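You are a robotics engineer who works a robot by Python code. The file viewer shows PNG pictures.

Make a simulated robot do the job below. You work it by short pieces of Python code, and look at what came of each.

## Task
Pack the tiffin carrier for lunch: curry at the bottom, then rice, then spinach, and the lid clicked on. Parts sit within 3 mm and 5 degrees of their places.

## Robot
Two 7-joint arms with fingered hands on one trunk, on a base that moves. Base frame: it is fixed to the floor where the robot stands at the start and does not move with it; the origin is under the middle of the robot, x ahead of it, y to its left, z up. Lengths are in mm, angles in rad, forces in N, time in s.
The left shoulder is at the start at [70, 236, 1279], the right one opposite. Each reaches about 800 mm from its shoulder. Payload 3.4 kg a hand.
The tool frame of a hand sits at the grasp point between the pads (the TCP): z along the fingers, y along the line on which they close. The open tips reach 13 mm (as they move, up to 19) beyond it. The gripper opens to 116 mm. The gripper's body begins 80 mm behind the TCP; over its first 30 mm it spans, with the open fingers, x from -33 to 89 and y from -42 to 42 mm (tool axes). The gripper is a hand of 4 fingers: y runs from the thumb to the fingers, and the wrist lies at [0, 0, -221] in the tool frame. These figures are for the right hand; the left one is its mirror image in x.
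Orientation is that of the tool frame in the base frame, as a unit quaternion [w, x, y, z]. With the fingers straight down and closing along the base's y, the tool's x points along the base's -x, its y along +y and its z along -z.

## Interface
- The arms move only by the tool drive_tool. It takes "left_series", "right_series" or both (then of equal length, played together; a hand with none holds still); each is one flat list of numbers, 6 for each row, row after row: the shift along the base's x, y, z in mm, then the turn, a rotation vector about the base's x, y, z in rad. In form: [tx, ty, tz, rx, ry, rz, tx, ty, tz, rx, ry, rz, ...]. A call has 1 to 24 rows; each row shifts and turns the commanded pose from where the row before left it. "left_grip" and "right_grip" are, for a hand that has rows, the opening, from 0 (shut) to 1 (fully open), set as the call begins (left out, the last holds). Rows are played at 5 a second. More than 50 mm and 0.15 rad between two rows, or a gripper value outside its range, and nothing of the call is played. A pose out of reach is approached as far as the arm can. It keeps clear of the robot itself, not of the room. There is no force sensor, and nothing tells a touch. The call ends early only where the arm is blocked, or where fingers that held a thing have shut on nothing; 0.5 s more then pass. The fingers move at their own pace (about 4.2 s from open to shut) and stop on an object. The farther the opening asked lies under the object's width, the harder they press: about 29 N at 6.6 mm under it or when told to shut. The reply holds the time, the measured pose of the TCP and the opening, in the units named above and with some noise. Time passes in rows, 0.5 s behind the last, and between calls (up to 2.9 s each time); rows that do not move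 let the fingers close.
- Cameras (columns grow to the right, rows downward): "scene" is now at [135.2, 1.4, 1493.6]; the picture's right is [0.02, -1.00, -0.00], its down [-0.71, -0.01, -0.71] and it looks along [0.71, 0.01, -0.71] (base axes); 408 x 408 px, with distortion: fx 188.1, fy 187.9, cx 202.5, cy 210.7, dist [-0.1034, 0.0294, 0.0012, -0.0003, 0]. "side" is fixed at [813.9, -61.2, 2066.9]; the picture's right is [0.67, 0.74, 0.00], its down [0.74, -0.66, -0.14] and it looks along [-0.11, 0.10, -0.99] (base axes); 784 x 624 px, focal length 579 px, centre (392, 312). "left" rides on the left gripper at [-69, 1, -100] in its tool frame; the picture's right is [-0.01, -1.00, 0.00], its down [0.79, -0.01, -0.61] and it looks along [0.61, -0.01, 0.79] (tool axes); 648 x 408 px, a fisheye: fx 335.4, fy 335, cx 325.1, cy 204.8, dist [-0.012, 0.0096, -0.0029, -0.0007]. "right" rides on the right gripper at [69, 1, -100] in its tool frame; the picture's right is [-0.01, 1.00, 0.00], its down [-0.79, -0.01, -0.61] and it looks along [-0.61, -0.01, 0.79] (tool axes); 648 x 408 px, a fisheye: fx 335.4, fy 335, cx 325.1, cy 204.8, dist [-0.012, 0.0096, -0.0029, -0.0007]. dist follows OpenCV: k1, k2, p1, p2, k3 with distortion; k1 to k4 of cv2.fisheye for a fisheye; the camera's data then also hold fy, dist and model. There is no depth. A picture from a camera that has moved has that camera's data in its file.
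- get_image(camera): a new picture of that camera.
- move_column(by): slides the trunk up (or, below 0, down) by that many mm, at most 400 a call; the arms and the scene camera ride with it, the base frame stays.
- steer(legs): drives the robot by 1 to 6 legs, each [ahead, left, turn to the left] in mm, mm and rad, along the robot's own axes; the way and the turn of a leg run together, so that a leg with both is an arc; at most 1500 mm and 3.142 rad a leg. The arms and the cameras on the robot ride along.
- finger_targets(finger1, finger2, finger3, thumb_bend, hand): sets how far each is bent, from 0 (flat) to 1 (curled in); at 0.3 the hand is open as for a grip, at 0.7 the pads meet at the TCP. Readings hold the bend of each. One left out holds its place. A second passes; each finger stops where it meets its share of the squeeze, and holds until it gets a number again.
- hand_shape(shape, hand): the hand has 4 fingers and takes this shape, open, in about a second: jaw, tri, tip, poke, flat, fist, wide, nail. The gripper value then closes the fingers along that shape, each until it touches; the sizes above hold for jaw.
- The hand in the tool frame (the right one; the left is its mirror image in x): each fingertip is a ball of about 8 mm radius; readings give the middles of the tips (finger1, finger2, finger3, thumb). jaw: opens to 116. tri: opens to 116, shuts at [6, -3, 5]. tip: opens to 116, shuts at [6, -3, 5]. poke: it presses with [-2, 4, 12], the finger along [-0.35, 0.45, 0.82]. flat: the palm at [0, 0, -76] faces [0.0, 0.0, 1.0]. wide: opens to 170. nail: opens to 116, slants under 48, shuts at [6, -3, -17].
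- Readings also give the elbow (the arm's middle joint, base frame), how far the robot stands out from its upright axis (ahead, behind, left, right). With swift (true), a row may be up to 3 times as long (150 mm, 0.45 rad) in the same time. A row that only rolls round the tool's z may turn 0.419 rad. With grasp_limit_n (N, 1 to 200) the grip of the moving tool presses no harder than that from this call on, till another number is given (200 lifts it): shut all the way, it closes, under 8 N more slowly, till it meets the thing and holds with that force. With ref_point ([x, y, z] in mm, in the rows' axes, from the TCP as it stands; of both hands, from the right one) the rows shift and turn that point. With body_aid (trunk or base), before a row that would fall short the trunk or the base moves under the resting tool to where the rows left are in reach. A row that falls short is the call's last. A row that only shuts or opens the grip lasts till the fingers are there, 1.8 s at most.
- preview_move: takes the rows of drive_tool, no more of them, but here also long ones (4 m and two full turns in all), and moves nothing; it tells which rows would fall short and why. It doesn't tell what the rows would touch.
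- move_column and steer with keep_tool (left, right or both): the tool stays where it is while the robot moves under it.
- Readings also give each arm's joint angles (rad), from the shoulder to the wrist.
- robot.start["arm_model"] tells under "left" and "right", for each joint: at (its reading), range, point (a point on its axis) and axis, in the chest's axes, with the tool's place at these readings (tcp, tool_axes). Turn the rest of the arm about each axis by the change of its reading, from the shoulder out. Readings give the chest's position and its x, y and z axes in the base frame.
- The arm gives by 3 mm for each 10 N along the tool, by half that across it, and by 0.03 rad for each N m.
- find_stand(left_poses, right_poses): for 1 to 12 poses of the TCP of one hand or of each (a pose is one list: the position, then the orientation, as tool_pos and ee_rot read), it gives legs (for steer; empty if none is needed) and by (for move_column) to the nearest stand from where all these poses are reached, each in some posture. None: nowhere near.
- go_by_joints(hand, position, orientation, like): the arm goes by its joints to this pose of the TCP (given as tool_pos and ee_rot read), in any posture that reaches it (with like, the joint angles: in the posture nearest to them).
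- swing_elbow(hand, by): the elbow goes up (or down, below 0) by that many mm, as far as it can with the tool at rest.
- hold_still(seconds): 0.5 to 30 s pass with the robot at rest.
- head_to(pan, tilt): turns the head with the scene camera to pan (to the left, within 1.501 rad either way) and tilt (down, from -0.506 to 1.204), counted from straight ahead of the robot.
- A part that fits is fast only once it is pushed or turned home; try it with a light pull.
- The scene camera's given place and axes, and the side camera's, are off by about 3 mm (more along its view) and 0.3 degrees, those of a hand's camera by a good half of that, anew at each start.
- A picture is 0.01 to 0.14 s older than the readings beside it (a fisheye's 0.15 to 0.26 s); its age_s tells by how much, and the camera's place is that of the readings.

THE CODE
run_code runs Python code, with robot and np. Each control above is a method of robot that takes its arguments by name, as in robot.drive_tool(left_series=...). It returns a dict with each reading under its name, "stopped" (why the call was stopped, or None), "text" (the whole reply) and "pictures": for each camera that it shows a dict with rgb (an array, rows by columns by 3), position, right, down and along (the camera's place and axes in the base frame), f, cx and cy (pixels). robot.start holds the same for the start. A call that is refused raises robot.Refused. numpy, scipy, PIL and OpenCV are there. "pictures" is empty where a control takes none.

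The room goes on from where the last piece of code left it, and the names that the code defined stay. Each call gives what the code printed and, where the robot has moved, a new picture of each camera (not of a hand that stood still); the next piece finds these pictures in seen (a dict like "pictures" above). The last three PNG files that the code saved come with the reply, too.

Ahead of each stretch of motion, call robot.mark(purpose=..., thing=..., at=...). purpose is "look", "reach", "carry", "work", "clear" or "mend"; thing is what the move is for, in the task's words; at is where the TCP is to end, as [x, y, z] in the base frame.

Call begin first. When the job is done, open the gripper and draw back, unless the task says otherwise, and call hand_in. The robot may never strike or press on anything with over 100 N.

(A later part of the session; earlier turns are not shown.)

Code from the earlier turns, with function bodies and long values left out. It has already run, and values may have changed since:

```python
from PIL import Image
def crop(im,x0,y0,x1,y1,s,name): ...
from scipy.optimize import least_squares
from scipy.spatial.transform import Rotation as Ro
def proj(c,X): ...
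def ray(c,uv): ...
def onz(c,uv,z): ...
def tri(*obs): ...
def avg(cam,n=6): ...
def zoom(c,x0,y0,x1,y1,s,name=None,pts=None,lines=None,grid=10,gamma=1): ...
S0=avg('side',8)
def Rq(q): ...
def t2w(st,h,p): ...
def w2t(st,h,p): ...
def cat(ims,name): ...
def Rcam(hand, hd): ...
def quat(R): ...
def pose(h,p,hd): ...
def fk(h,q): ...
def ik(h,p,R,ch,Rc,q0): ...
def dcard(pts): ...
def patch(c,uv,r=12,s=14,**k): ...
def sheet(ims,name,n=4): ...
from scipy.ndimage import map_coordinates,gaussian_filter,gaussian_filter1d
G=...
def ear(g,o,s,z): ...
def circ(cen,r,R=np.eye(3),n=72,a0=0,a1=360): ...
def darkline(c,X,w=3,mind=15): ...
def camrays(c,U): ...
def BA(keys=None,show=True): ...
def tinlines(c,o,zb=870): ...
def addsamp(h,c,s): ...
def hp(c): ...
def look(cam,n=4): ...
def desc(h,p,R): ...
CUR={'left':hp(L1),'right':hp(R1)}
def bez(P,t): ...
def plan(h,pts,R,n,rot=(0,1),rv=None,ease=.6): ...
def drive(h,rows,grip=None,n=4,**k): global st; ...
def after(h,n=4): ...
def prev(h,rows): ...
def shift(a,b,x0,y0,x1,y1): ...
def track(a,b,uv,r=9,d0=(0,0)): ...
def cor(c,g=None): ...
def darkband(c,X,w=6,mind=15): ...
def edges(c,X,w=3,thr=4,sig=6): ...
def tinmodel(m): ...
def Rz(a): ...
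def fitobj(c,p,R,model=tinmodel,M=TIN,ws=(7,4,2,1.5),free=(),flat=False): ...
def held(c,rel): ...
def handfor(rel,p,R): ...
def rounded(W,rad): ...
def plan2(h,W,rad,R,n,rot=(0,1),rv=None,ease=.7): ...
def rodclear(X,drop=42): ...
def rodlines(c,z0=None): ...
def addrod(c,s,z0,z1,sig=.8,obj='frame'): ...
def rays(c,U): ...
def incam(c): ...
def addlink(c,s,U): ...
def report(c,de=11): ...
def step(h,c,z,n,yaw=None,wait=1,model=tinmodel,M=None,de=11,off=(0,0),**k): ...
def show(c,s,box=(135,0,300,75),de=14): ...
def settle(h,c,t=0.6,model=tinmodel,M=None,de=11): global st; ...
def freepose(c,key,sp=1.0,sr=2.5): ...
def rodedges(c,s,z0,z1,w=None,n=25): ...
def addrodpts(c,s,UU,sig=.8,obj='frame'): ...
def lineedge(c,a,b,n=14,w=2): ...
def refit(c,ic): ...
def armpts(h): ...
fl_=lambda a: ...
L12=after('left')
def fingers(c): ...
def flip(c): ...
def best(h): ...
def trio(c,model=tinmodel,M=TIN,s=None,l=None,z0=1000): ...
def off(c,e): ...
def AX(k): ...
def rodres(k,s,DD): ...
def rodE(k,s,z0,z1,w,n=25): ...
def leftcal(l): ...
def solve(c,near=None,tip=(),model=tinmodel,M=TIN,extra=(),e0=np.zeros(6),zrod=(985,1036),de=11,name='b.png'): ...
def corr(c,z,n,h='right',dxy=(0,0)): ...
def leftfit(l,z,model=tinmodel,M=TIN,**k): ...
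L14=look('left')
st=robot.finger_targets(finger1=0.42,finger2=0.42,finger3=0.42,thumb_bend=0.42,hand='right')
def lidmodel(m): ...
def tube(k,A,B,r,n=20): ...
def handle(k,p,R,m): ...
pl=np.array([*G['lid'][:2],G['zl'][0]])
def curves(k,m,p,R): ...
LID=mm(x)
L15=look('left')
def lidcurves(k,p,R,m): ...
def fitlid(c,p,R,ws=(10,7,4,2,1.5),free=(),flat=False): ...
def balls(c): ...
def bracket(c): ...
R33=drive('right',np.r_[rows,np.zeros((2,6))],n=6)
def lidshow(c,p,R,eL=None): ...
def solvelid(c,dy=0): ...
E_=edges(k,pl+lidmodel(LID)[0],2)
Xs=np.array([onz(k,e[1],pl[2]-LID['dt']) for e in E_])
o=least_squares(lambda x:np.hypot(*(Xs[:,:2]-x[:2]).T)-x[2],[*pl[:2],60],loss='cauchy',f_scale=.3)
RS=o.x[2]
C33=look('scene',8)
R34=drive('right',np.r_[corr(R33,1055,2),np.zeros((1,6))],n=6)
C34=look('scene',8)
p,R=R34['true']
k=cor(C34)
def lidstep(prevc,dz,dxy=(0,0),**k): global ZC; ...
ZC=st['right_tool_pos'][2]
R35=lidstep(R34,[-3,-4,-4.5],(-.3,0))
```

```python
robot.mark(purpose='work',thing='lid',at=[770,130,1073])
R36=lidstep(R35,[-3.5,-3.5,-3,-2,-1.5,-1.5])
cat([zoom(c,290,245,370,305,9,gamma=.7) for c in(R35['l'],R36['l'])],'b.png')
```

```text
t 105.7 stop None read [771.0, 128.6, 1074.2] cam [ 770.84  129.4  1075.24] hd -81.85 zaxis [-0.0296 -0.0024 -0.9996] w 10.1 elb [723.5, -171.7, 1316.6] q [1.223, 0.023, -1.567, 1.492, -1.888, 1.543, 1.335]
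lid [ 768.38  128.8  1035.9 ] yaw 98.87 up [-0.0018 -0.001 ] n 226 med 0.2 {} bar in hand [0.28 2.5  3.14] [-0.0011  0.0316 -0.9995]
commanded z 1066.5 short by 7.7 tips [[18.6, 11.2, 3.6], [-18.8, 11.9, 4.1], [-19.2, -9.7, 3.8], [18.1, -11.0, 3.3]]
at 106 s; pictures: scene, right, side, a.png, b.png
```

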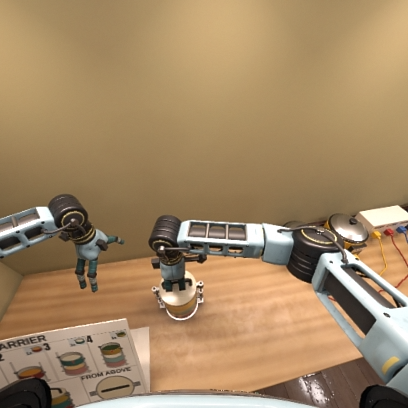

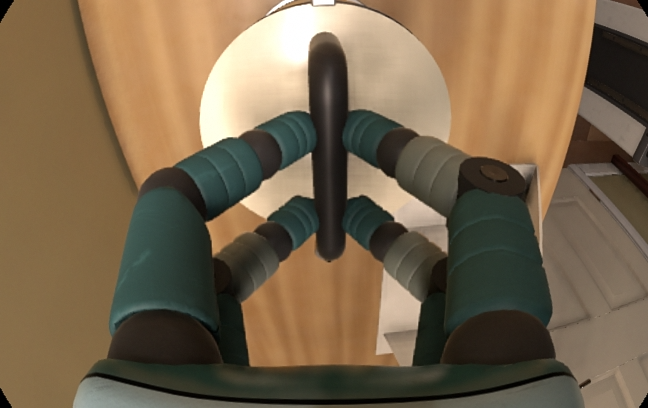

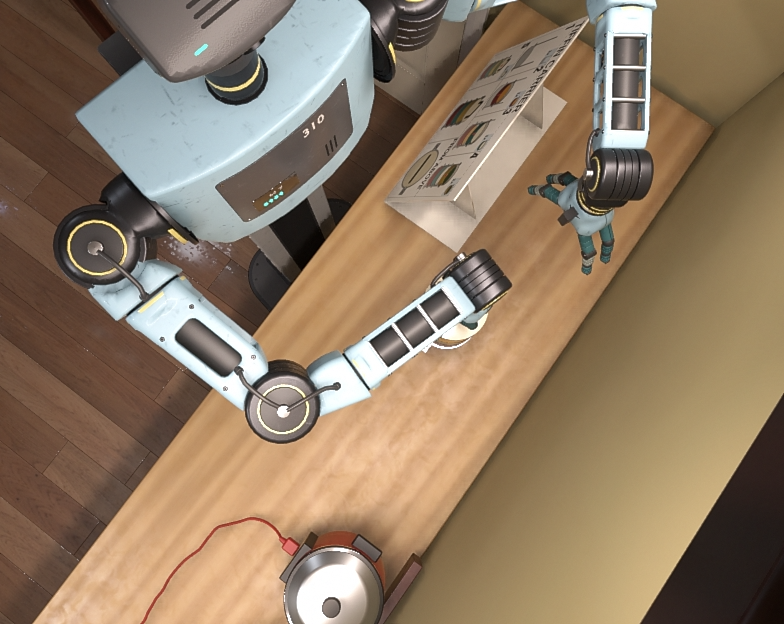

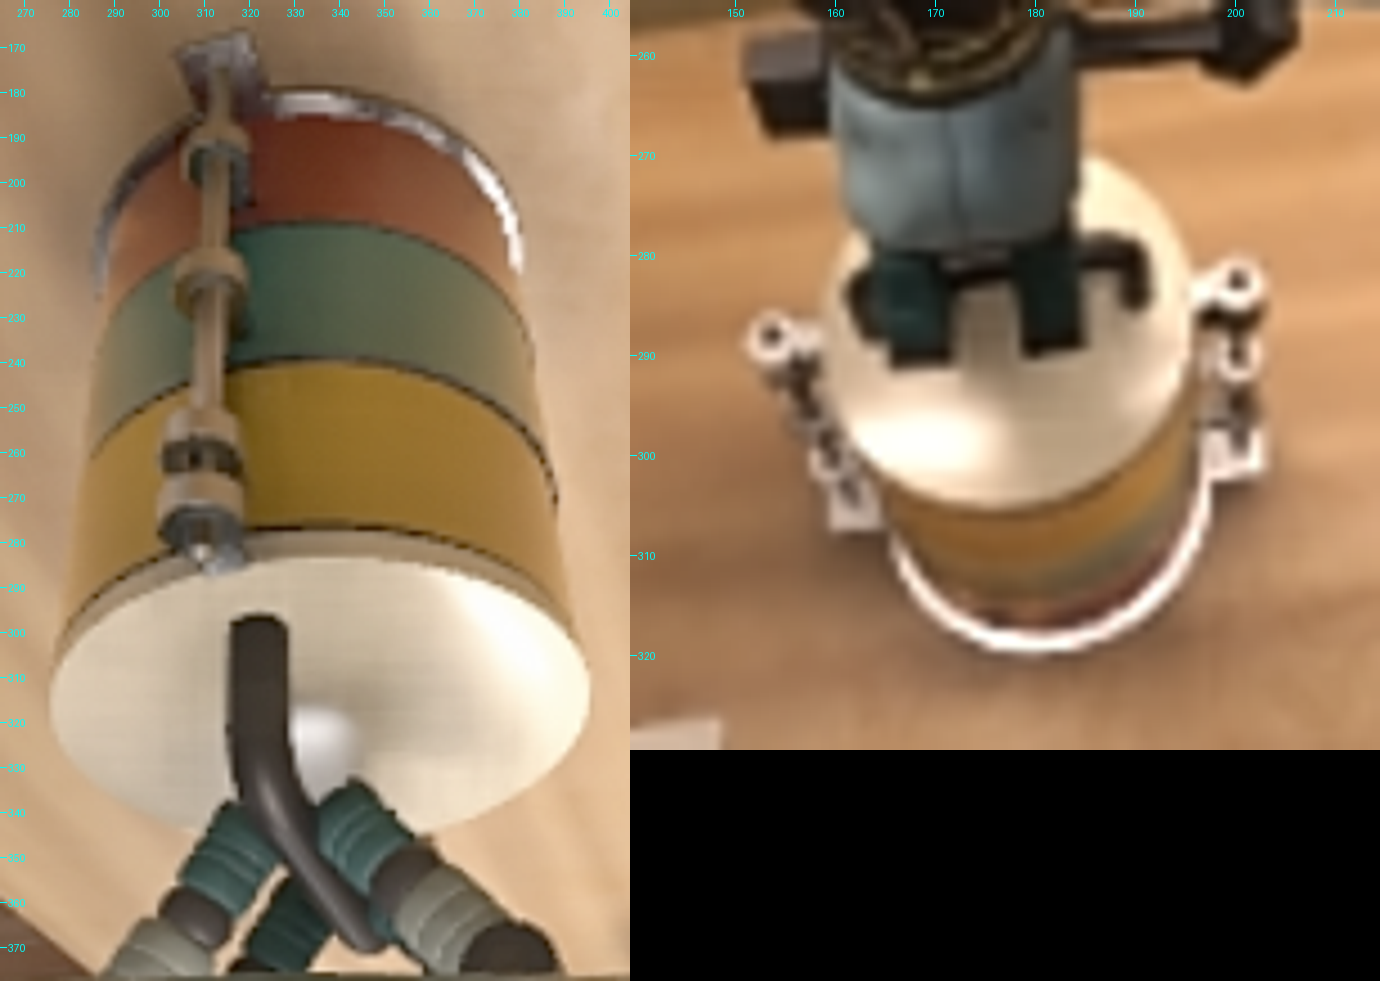

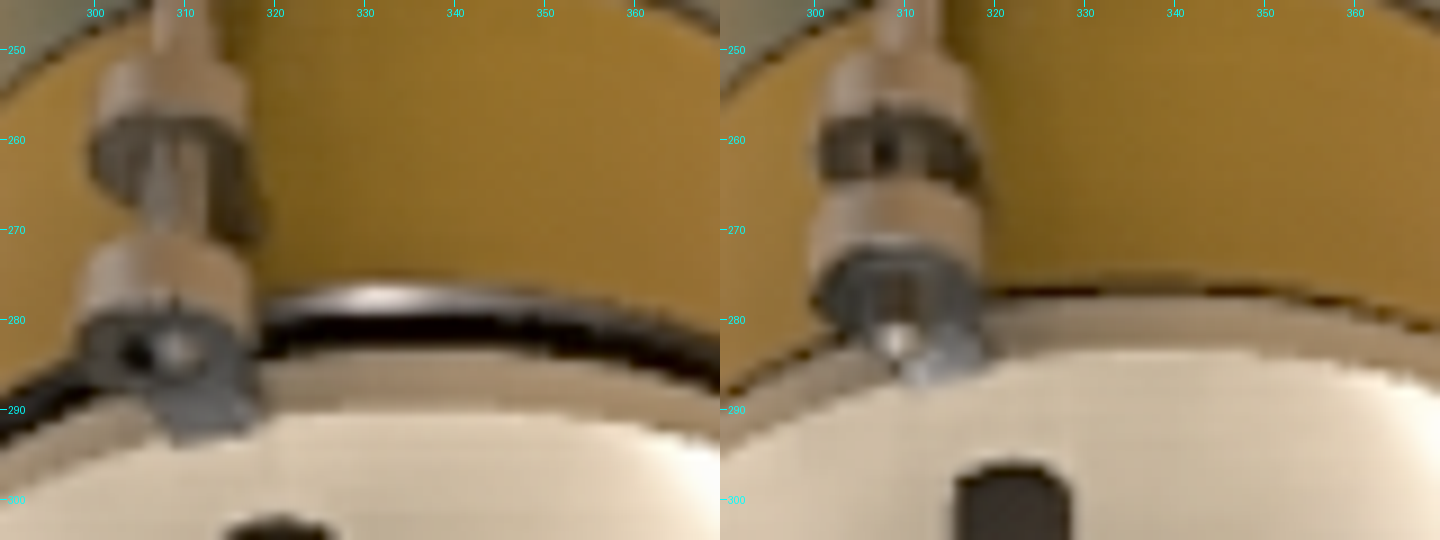

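```python
def profile(l,zs=np.arange(870,1050,.25),r=60.4,ang=(60,85)):
    d=dict(L12);d['rgb']=l['rgb'];k=off(d,leftcal(l));a=np.radians(np.linspace(*ang,25));out=[]
    for z in zs:
        U=proj(k,np.c_[G['frame'][0]+r*np.cos(a),G['frame'][1]+r*np.sin(a),z+0*a]);out.append([map_coordinates(l['rgb'][...,ch].astype(float),[U[:,1],U[:,0]],order=1) for ch in range(3)])
    return zs,np.array(out).transpose(0,2,1)
def seams(l):
    zs,Pf=profile(l);g=Pf.mean((1,2));d=gaussian_filter1d(g,1.5,order=1)*4
    print([(float(zs[i]),int(d[i])) for i in range(2,len(zs)-2) if abs(d[i])>4 and abs(d[i])>=abs(d[i-1]) and abs(d[i])>abs(d[i+1])])
for l in(L12,L14,L15,R35['l'],R36['l']): seams(l)
ims=[]
for l in(L15,R35['l'],R36['l']):
    zs,Pf=profile(l,np.arange(915,1050,.15),ang=(15,150));ims.append(Image.fromarray((255*(Pf[::-1]/255)**.7).astype(np.uint8)).resize((420,900),Image.BICUBIC))
cat(ims,'a.png')
```

```text
[(873.75, -4), (932.5, 25), (1000.5, -4), (1001.5, -4), (1019.0, 5), (1024.5, 11), (1026.25, 12)]
[(873.5, 8), (881.75, -8), (980.0, 51), (991.25, 5), (1030.25, -5), (1031.75, -5), (1035.25, -8), (1037.25, -6), (1042.0, -10), (1043.25, -14)]
[(872.5, 10), (881.5, -9), (927.5, -4), (931.0, 5), (975.75, -4), (979.25, 11), (1025.5, 28), (1027.0, -12)]
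[(930.75, 4), (975.5, -5), (979.75, 12), (1025.25, 14), (1028.5, -35), (1033.25, 50), (1040.75, 40), (1043.5, -4)]
[(872.25, 18), (881.25, -17), (930.75, 5), (975.75, -5), (979.0, 11), (1024.5, -15), (1026.75, 36), (1033.75, 39)]
at 106 s; pictures: a.png
```

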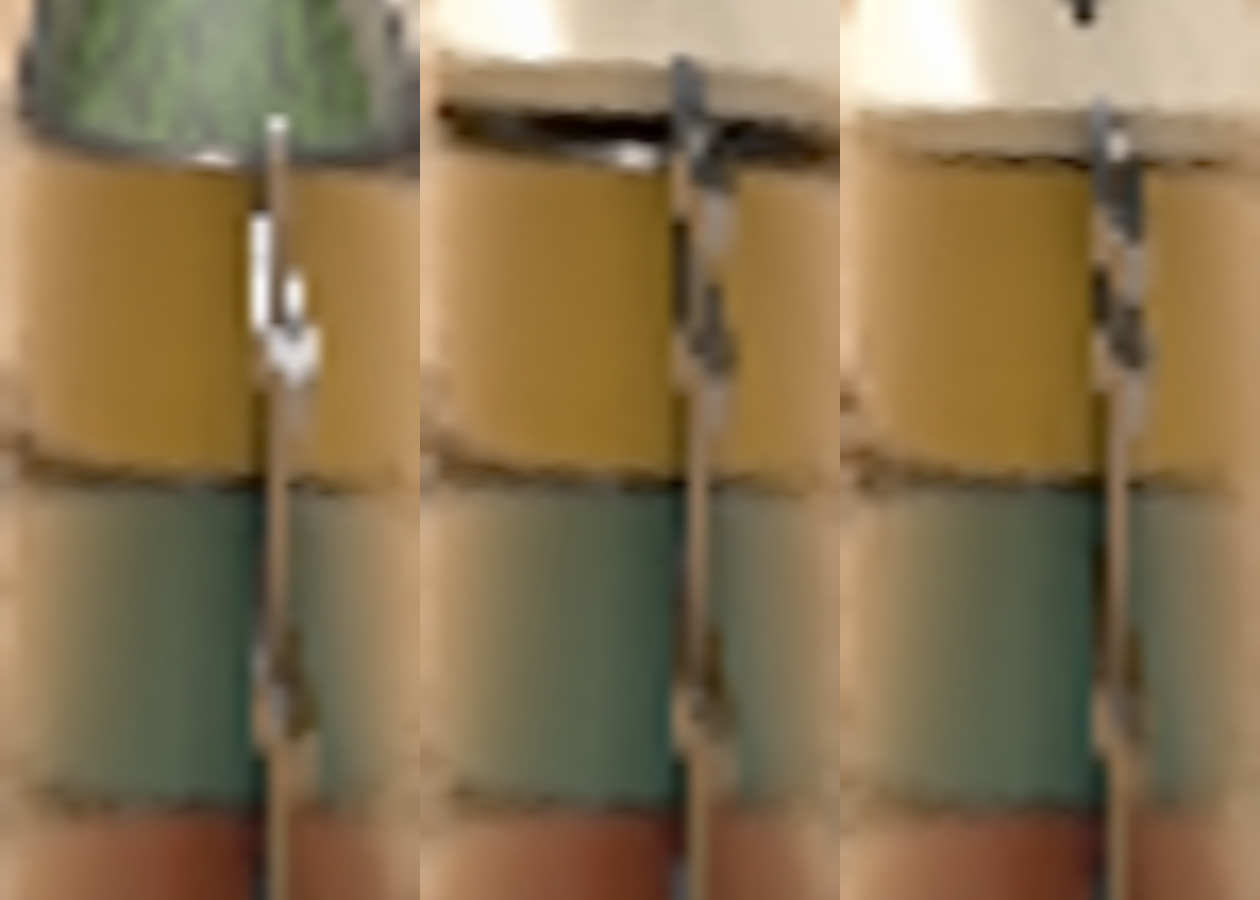

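```python
robot.mark(purpose='work',thing='lid',at=[770,129,1078])
R37=lidstep(R36,[4,3.5,2,1.5,1])
seams(R36['l']);seams(R37['l'])
cat([zoom(c,280,160,370,305,6.5,gamma=.7) for c in(R36['l'],R37['l'])],'b.png')
```

```text
t 107.0 stop None read [770.2, 130.0, 1079.1] cam [ 771.37  130.4  1080.76] hd -81.87 zaxis [-0.0316 -0.0025 -0.9995] w 9.6 elb [721.6, -169.1, 1319.5] q [1.232, 0.026, -1.56, 1.504, -1.88, 1.553, 1.342]
lid [ 768.73  129.97 1040.77] yaw 99.11 up [ 0.0063 -0.0075] n 228 med 0.2 {} bar in hand [0.37 2.37 3.8 ] [ 0.0063  0.0264 -0.9996]
commanded z 1078.5 short by 0.6 tips [[18.6, 11.2, 3.6], [-18.8, 11.9, 4.1], [-19.2, -9.7, 3.8], [18.7, -10.3, 3.9]]
[(872.25, 18), (881.25, -17), (930.75, 5), (975.75, -5), (979.0, 11), (1024.5, -15), (1026.75, 36), (1033.75, 39)]
[(872.5, 6), (880.25, -9), (927.25, -4), (930.75, 5), (975.5, -6), (979.5, 12), (1026.5, -12), (1029.75, 42), (1036.75, 36)]
at 107 s; pictures: scene, right, side, a.png, b.png
```

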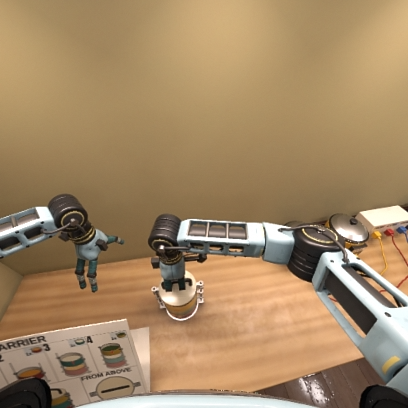

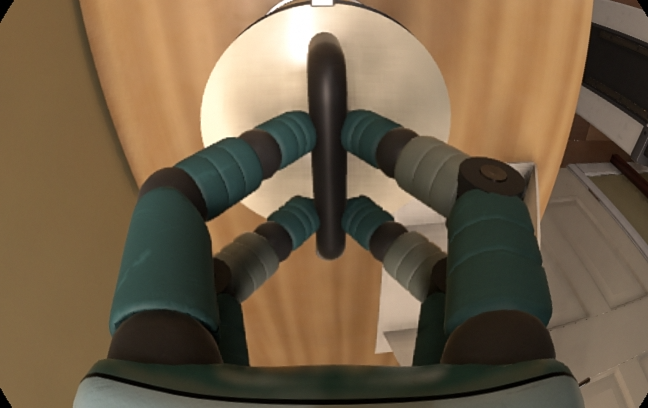

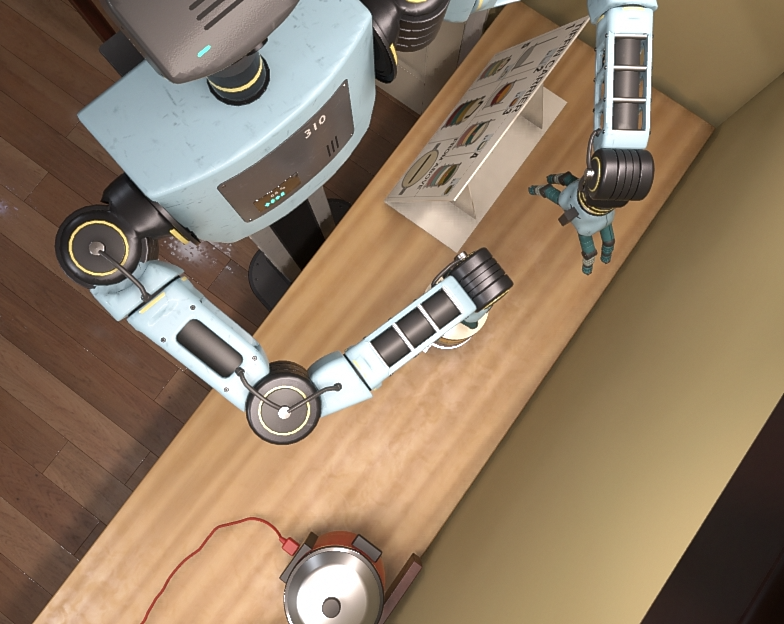

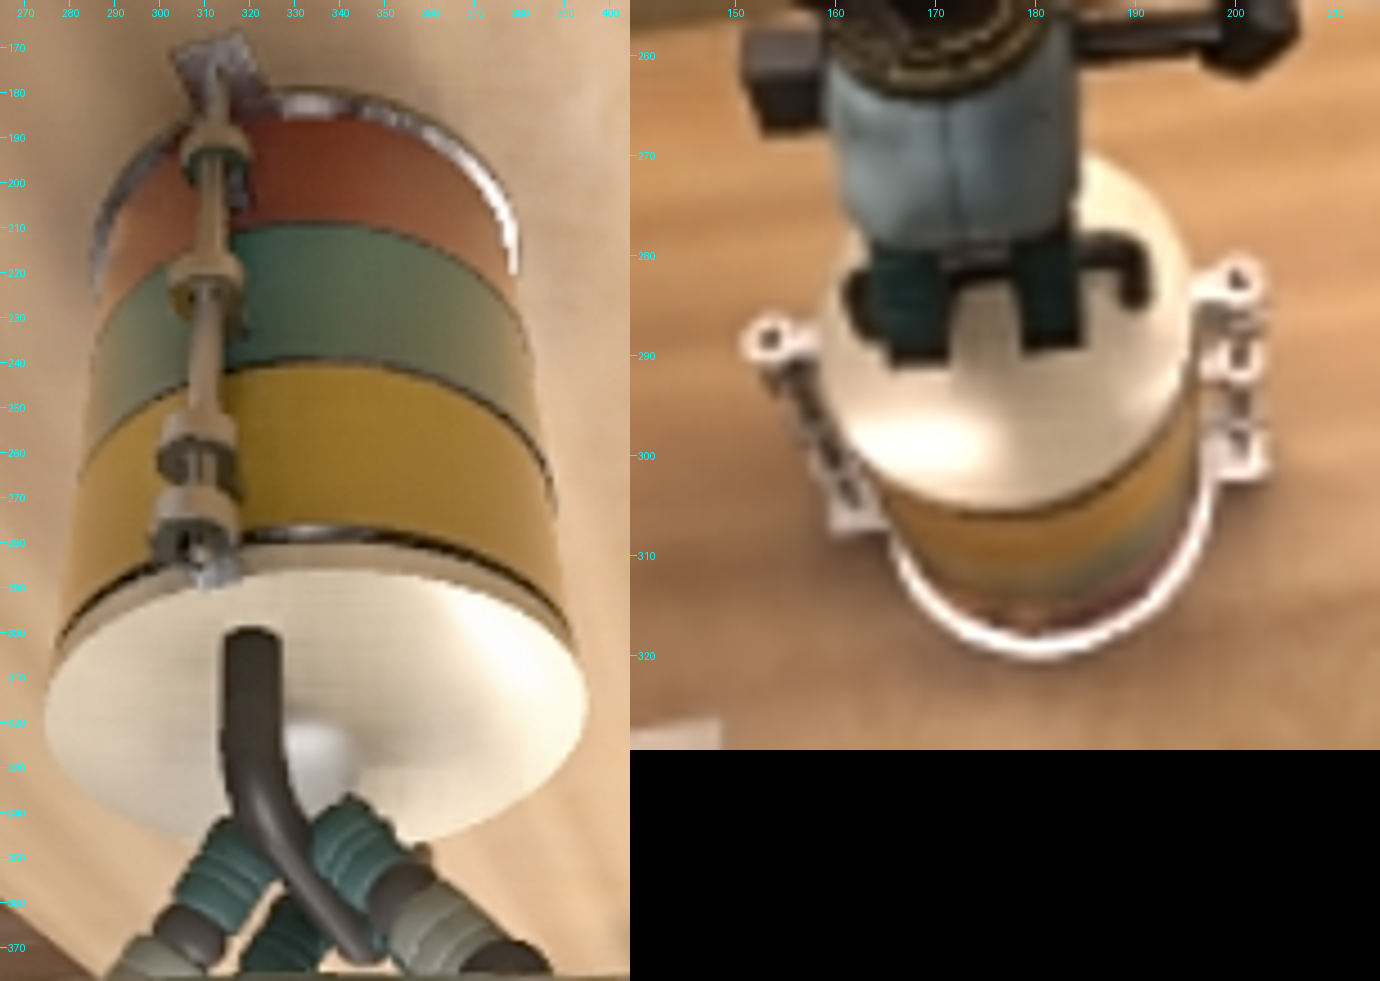

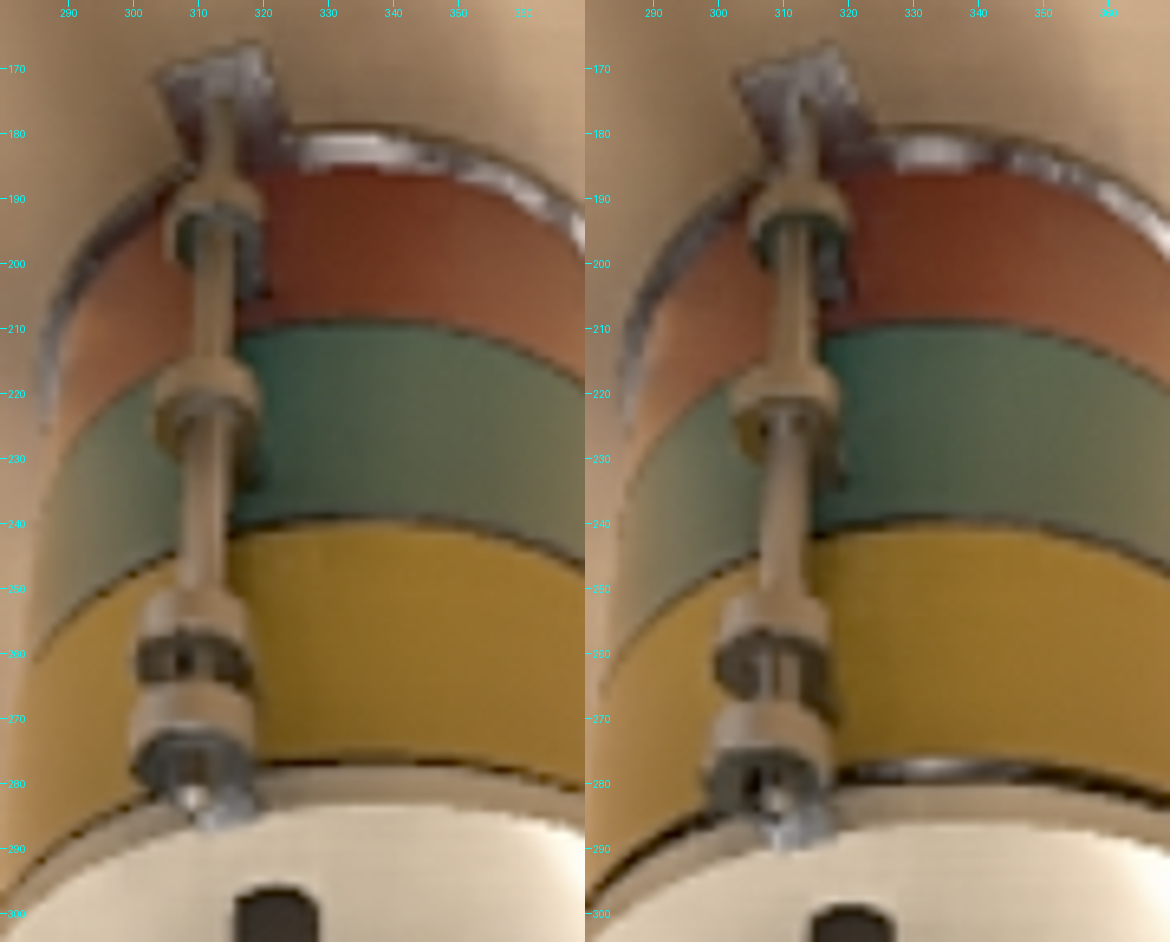

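```python
robot.mark(purpose='work',thing='lid',at=[770,129,1073])
R38=lidstep(R37,[3.5,3.5,0,-4,-5,-4,-3,-2.5,-2,-1.5,-1,0,0])
seams(R36['l']);seams(R38['l']);print(st['chest position'],st['chest axes'],R37['st']['chest position'],R37['st']['chest axes'])
print(R35['l']['position'],R36['l']['position'],R37['l']['position'],R38['l']['position'])
cat([zoom(c,280,160,370,305,6.5,gamma=.7) for c in(R36['l'],R38['l'])],'b.png')
```

```text
t 109.7 stop None read [771.0, 129.6, 1073.5] cam [ 772.4   130.21 1073.49] hd -81.80 zaxis [-0.0276 -0.0013 -0.9996] w 10.5 elb [720.2, -169.6, 1315.7] q [1.223, 0.021, -1.569, 1.482, -1.888, 1.538, 1.328]
lid [ 769.83  129.52 1034.8 ] yaw 99.23 up [-0.0014 -0.0018] n 227 med 0.19 {} bar in hand [0.38 2.63 2.5 ] [-0.0011  0.029  -0.9996]
commanded z 1062.5 short by 11.0 tips [[18.6, 11.2, 3.6], [-18.8, 11.9, 4.1], [-19.2, -9.7, 3.8], [17.5, -11.5, 3.6]]
[(872.25, 18), (881.25, -17), (930.75, 5), (975.75, -5), (979.0, 11), (1024.5, -15), (1026.75, 36), (1033.75, 39)]
[(873.0, 9), (881.75, -8), (976.5, -4), (979.25, 12), (1026.75, 13), (1033.5, 35), (1036.25, -4)]
[394.2, 41.2, 1408.1] [[1.0, 0.005, -0.0004], [-0.005, 1.0, -0.0002], [0.0004, 0.0002, 1.0]] [395.0, 43.6, 1408.3] [[1.0, 0.0051, -0.0027], [-0.0051, 1.0, -0.0016], [0.0026, 0.0016, 1.0]]
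[ 809.3  419.7 1218.3] [ 808.6  418.5 1220.3] [ 808.6  419.6 1220.5] [ 808.9  418.6 1221. ]
at 110 s; pictures: scene, right, side, a.png, b.png
```

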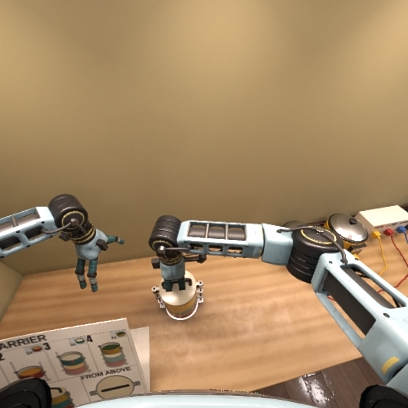

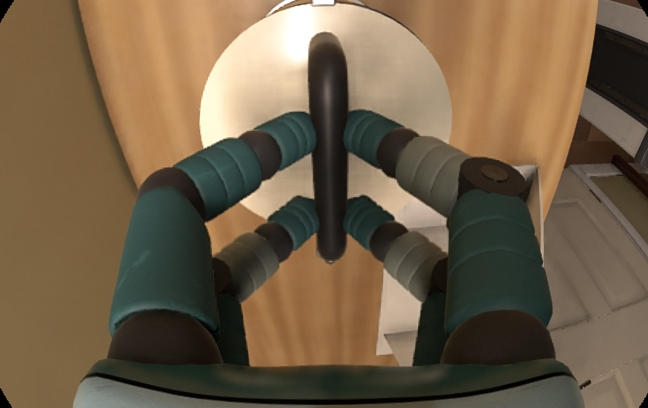

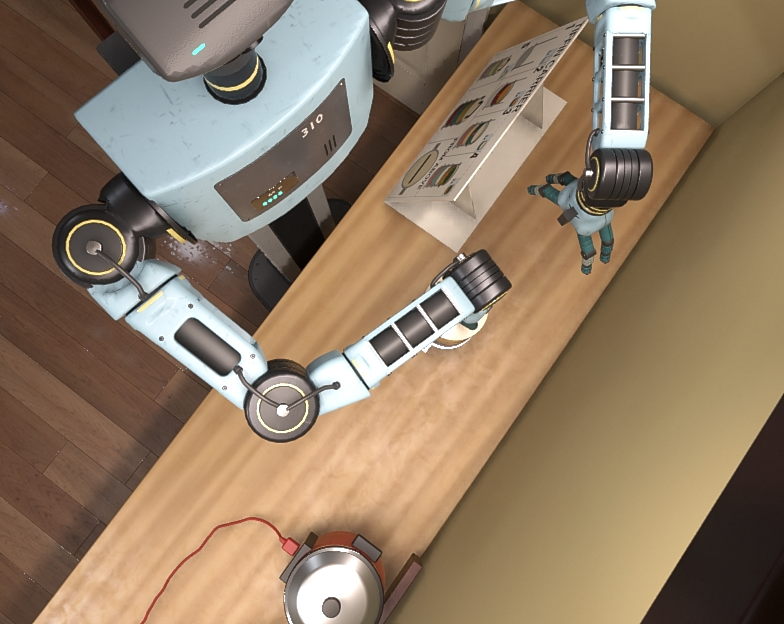

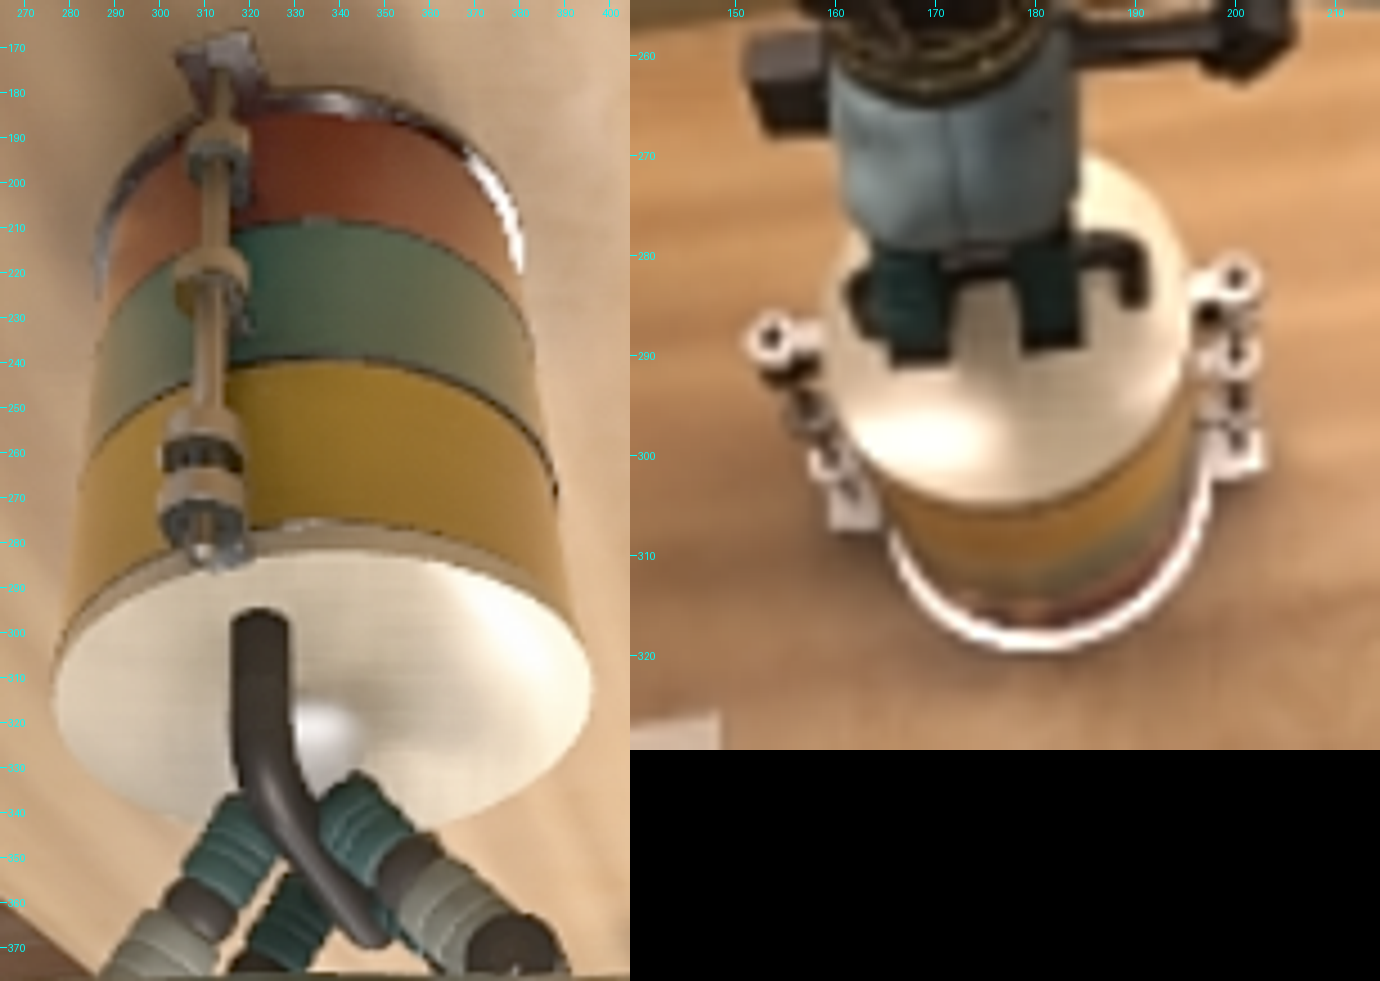

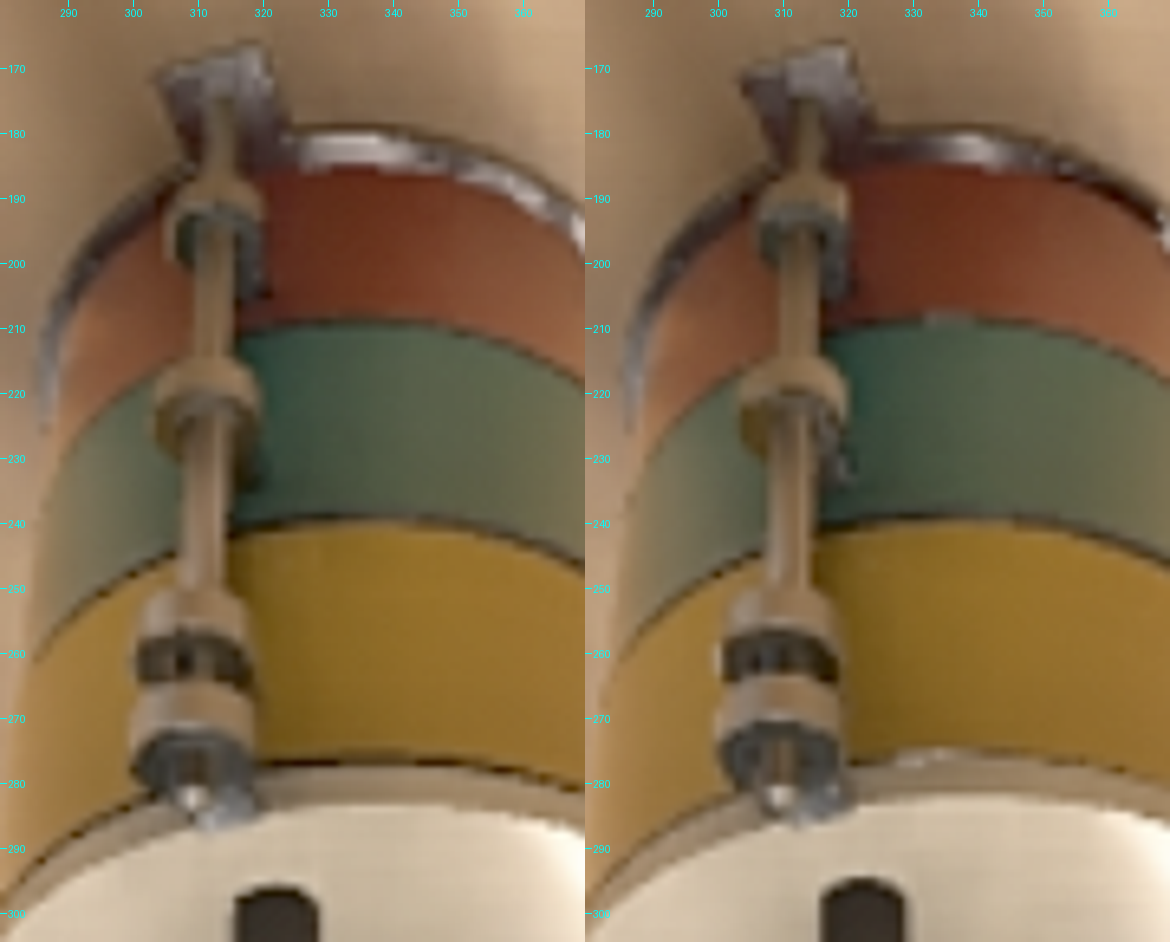

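```python
robot.mark(purpose='work',thing='lid',at=[770,129,1077])
R39=lidstep(R38,[4.5,4.5,2.5,1.5,1,.5,0])
for c in(R36,R37,R38,R39): seams(c['l'])
def lidpx(l):
    a=np.array(track(R38['l'],l,(322,296),7))-(322,296);b=np.array(track(R38['l'],l,(313,172),8))-(313,172);d=np.array(track(R38['l'],l,(243,160),9))-(243,160);return (a-b).round(2),(b-d).round(2)
for c in(R36,R37,R38,R39): print(lidpx(c['l']))
cat([zoom(c,280,160,355,305,6.3,gamma=.7) for c in(R37['l'],R38['l'],R39['l'])],'b.png')
```

```text
t 111.2 stop None read [770.6, 129.3, 1075.2] cam [ 772.35  129.91 1075.57] hd -81.71 zaxis [-0.031  -0.0052 -0.9995] w 10.4 elb [721.9, -172.9, 1314.1] q [1.227, 0.028, -1.567, 1.504, -1.885, 1.546, 1.342]
lid [ 769.76  129.3  1035.43] yaw 99.33 up [-0.0032 -0.0018] n 227 med 0.22 {} bar in hand [0.27 2.65 3.96] [ 0.002   0.0348 -0.9994]
commanded z 1077.0 short by -1.8 tips [[18.6, 11.2, 3.6], [-18.8, 11.9, 4.1], [-19.2, -9.7, 3.8], [18.3, -9.7, 4.0]]
[(872.25, 18), (881.25, -17), (930.75, 5), (975.75, -5), (979.0, 11), (1024.5, -15), (1026.75, 36), (1033.75, 39)]
[(872.5, 6), (880.25, -9), (927.25, -4), (930.75, 5), (975.5, -6), (979.5, 12), (1026.5, -12), (1029.75, 42), (1036.75, 36)]
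[(873.0, 9), (881.75, -8), (976.5, -4), (979.25, 12), (1026.75, 13), (1033.5, 35), (1036.25, -4)]
[(927.25, -4), (930.75, 4), (975.5, -4), (979.75, 12), (1024.5, -7), (1026.25, 25), (1033.25, 41)]
(array([-0.32,  0.67]), array([0.05, 0.15]))
(array([-0.72,  3.49]), array([-0.79,  0.  ]))
(array([0., 0.]), array([0., 0.]))
(array([-0.08, -0.62]), array([-0.82,  0.76]))
at 111 s; pictures: scene, side, a.png, b.png
```

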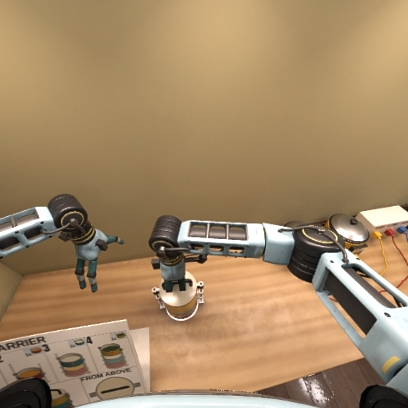

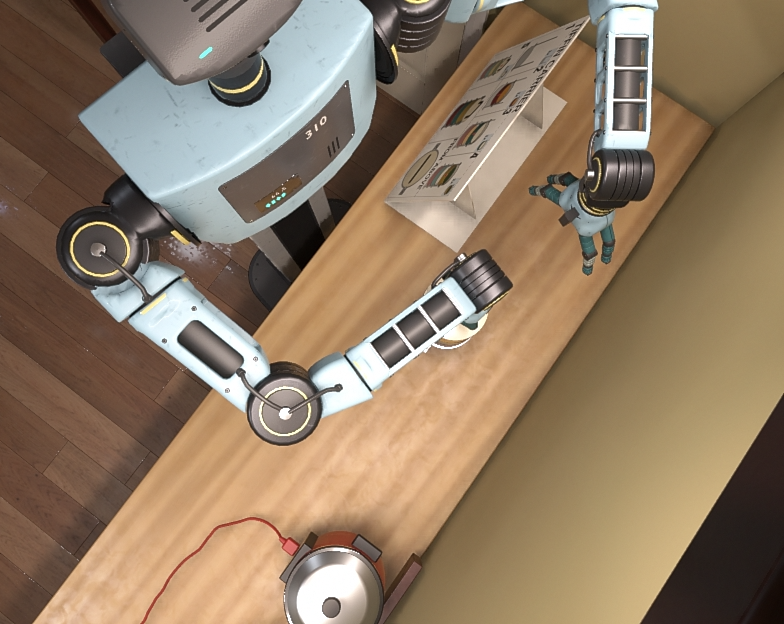

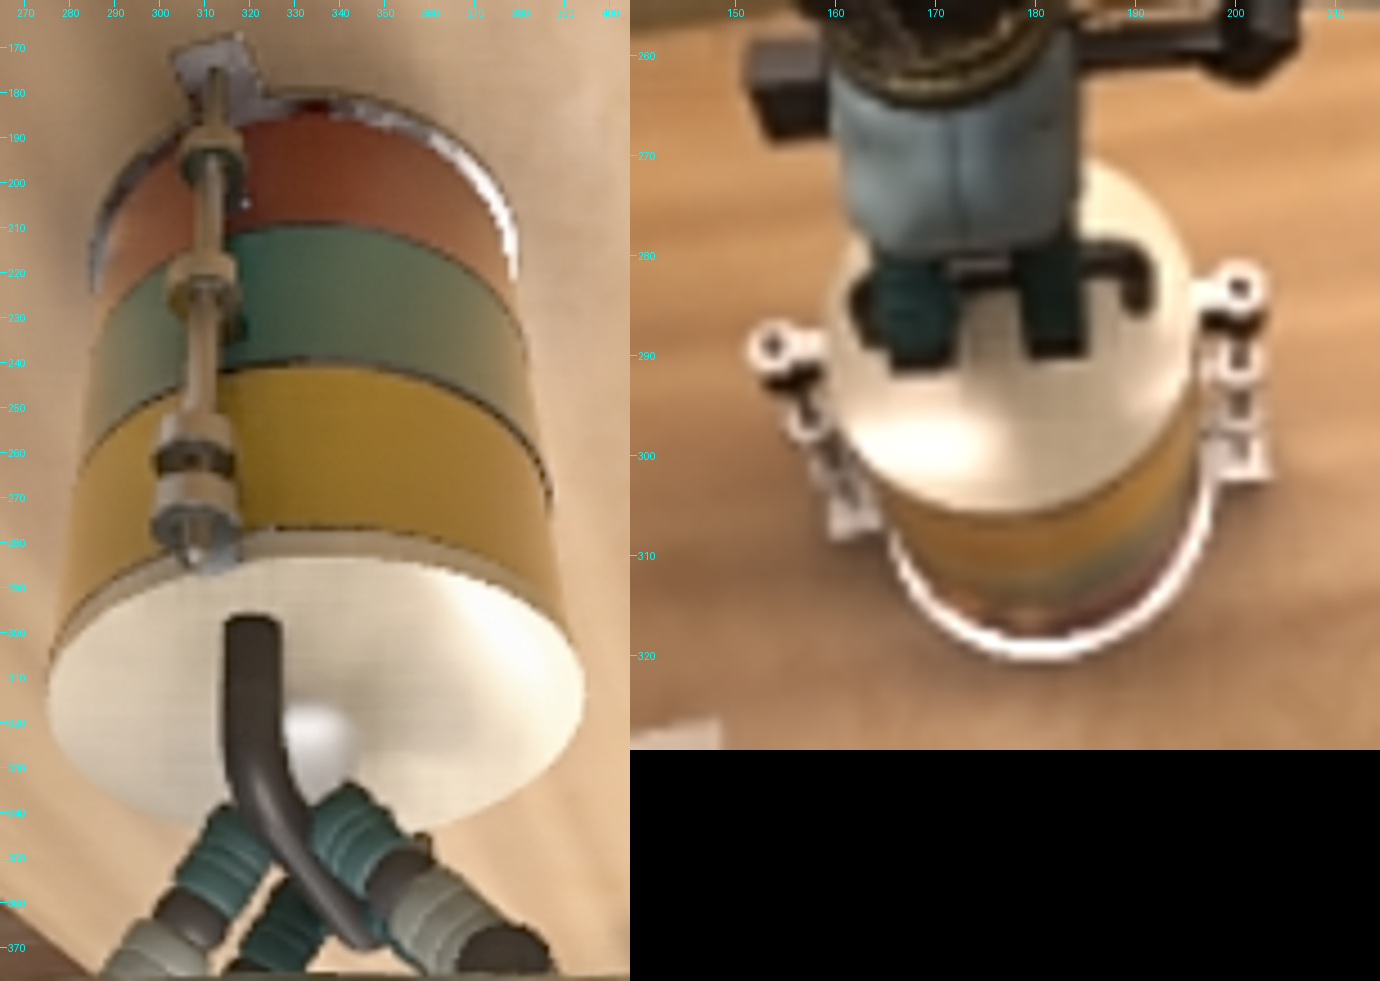

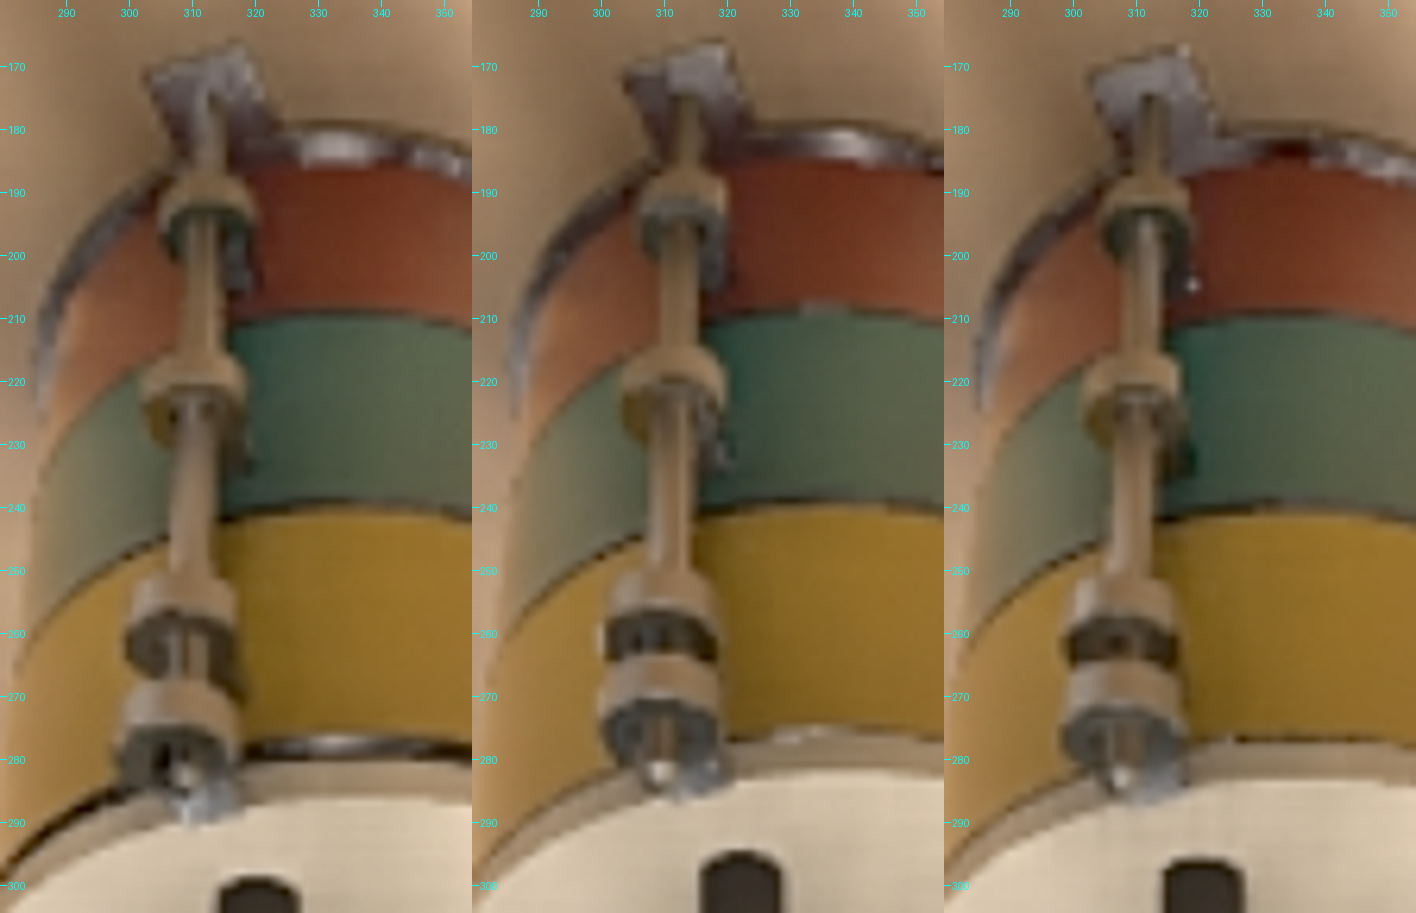

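```python
for n,c in(('free',R35),('press',R36),('free',R37),('press hard',R38),('pull',R39)):
    print(n,[(np.array(track(R35['l'],c['l'],uv,9))-uv).round(2) for uv in((243,160),(202,105))],'shoulder',(np.array(track(R35['s'],c['s'],(243,80),25))-(243,80)).round(2),'bar z',c['bar'][2].round(2),'hand z',c['st']['right_tool_pos'][2])
```

```text
free [array([0., 0.]), array([0., 0.])] shoulder [0. 0.] bar z 3.86 hand z 1081.1
press [array([ 0.37, -0.28]), array([ 0.53, -0.36])] shoulder [-1.98 -0.92] bar z 3.14 hand z 1074.2
free [array([ 0.09, -0.04]), array([ 0.11, -0.06])] shoulder [-0.06 -0.17] bar z 3.8 hand z 1079.1
press hard [array([ 0.53, -0.54]), array([ 0.85, -0.71])] shoulder [-3.46 -1.31] bar z 2.5 hand z 1073.5
pull [array([-0.32,  0.2 ]), array([-0.23,  0.19])] shoulder [1.14 1.  ] bar z 3.96 hand z 1075.2
at 111 s; pictures: none, as the robot has not moved
```

```python
robot.mark(purpose='clear',thing='lid',at=[740,-110,1180])
rows=np.zeros((4,6));rows[0,2]=-2.5
c=drive('right',rows,grip=0.3)
assert st['right_width']>35
best('right');p0=CUR['right'][0]
rows,X=plan2('right',[[p0[0],p0[1],1170],[740,-110,1180]],[(55,80)],Rcam('right',278),11,rot=(.3,1))
c=drive('right',rows)
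Sf=look('side',6);Lf=look('left',6);Cf=look('scene',6)
seams(Lf)
k=cor(Sf);E_=edges(k,np.array([*G['frame'][:2],1035.3])+lidmodel(LID)[0],2);Xs=np.array([onz(k,e[1],1033.2) for e in E_]);o=least_squares(lambda x:np.hypot(*(Xs[:,:2]-x[:2]).T)-x[2],[*G['frame'][:2],60],loss='cauchy',f_scale=.3);print('lid centre',o.x.round(2),'frame',G['frame'].round(2))
cat([zoom(Lf,260,160,410,378,4.2,gamma=.8),zoom(Sf,405,258,500,360,8)],'a.png')
df=np.abs(Sf['rgb'].astype(float)-S0['rgb']).mean(2);Image.fromarray(np.clip(df*3,0,255).astype(np.uint8)).save('b.png')
```

```text
t 112.4 stop None read [771.6, 128.6, 1074.3] cam [ 773.05  130.72 1075.35] hd -81.82 zaxis [-0.0321 -0.0042 -0.9995] w 51.1 elb [721.9, -172.9, 1314.1] q [1.227, 0.026, -1.567, 1.501, -1.883, 1.546, 1.34]
max step 39.8 0.005
t 115.2 stop None read [738.1, -111.4, 1179.2] cam [ 738.1  -111.48 1180.43] hd -81.82 zaxis [-8.0e-04  1.8e-03 -1.0e+00] w 51.4 elb [642.7, -398.1, 1364.2] q [1.29, 0.949, -1.311, 2.318, -1.67, 1.7, 1.204]
[(872.5, 6), (881.0, -6), (976.0, -5), (979.0, 13), (1026.0, 11), (1032.5, 59)]
lid centre [770.31 129.62  60.67] frame [770.43 129.46  99.29]
at 115 s; pictures: scene, right, side, a.png, b.png
```

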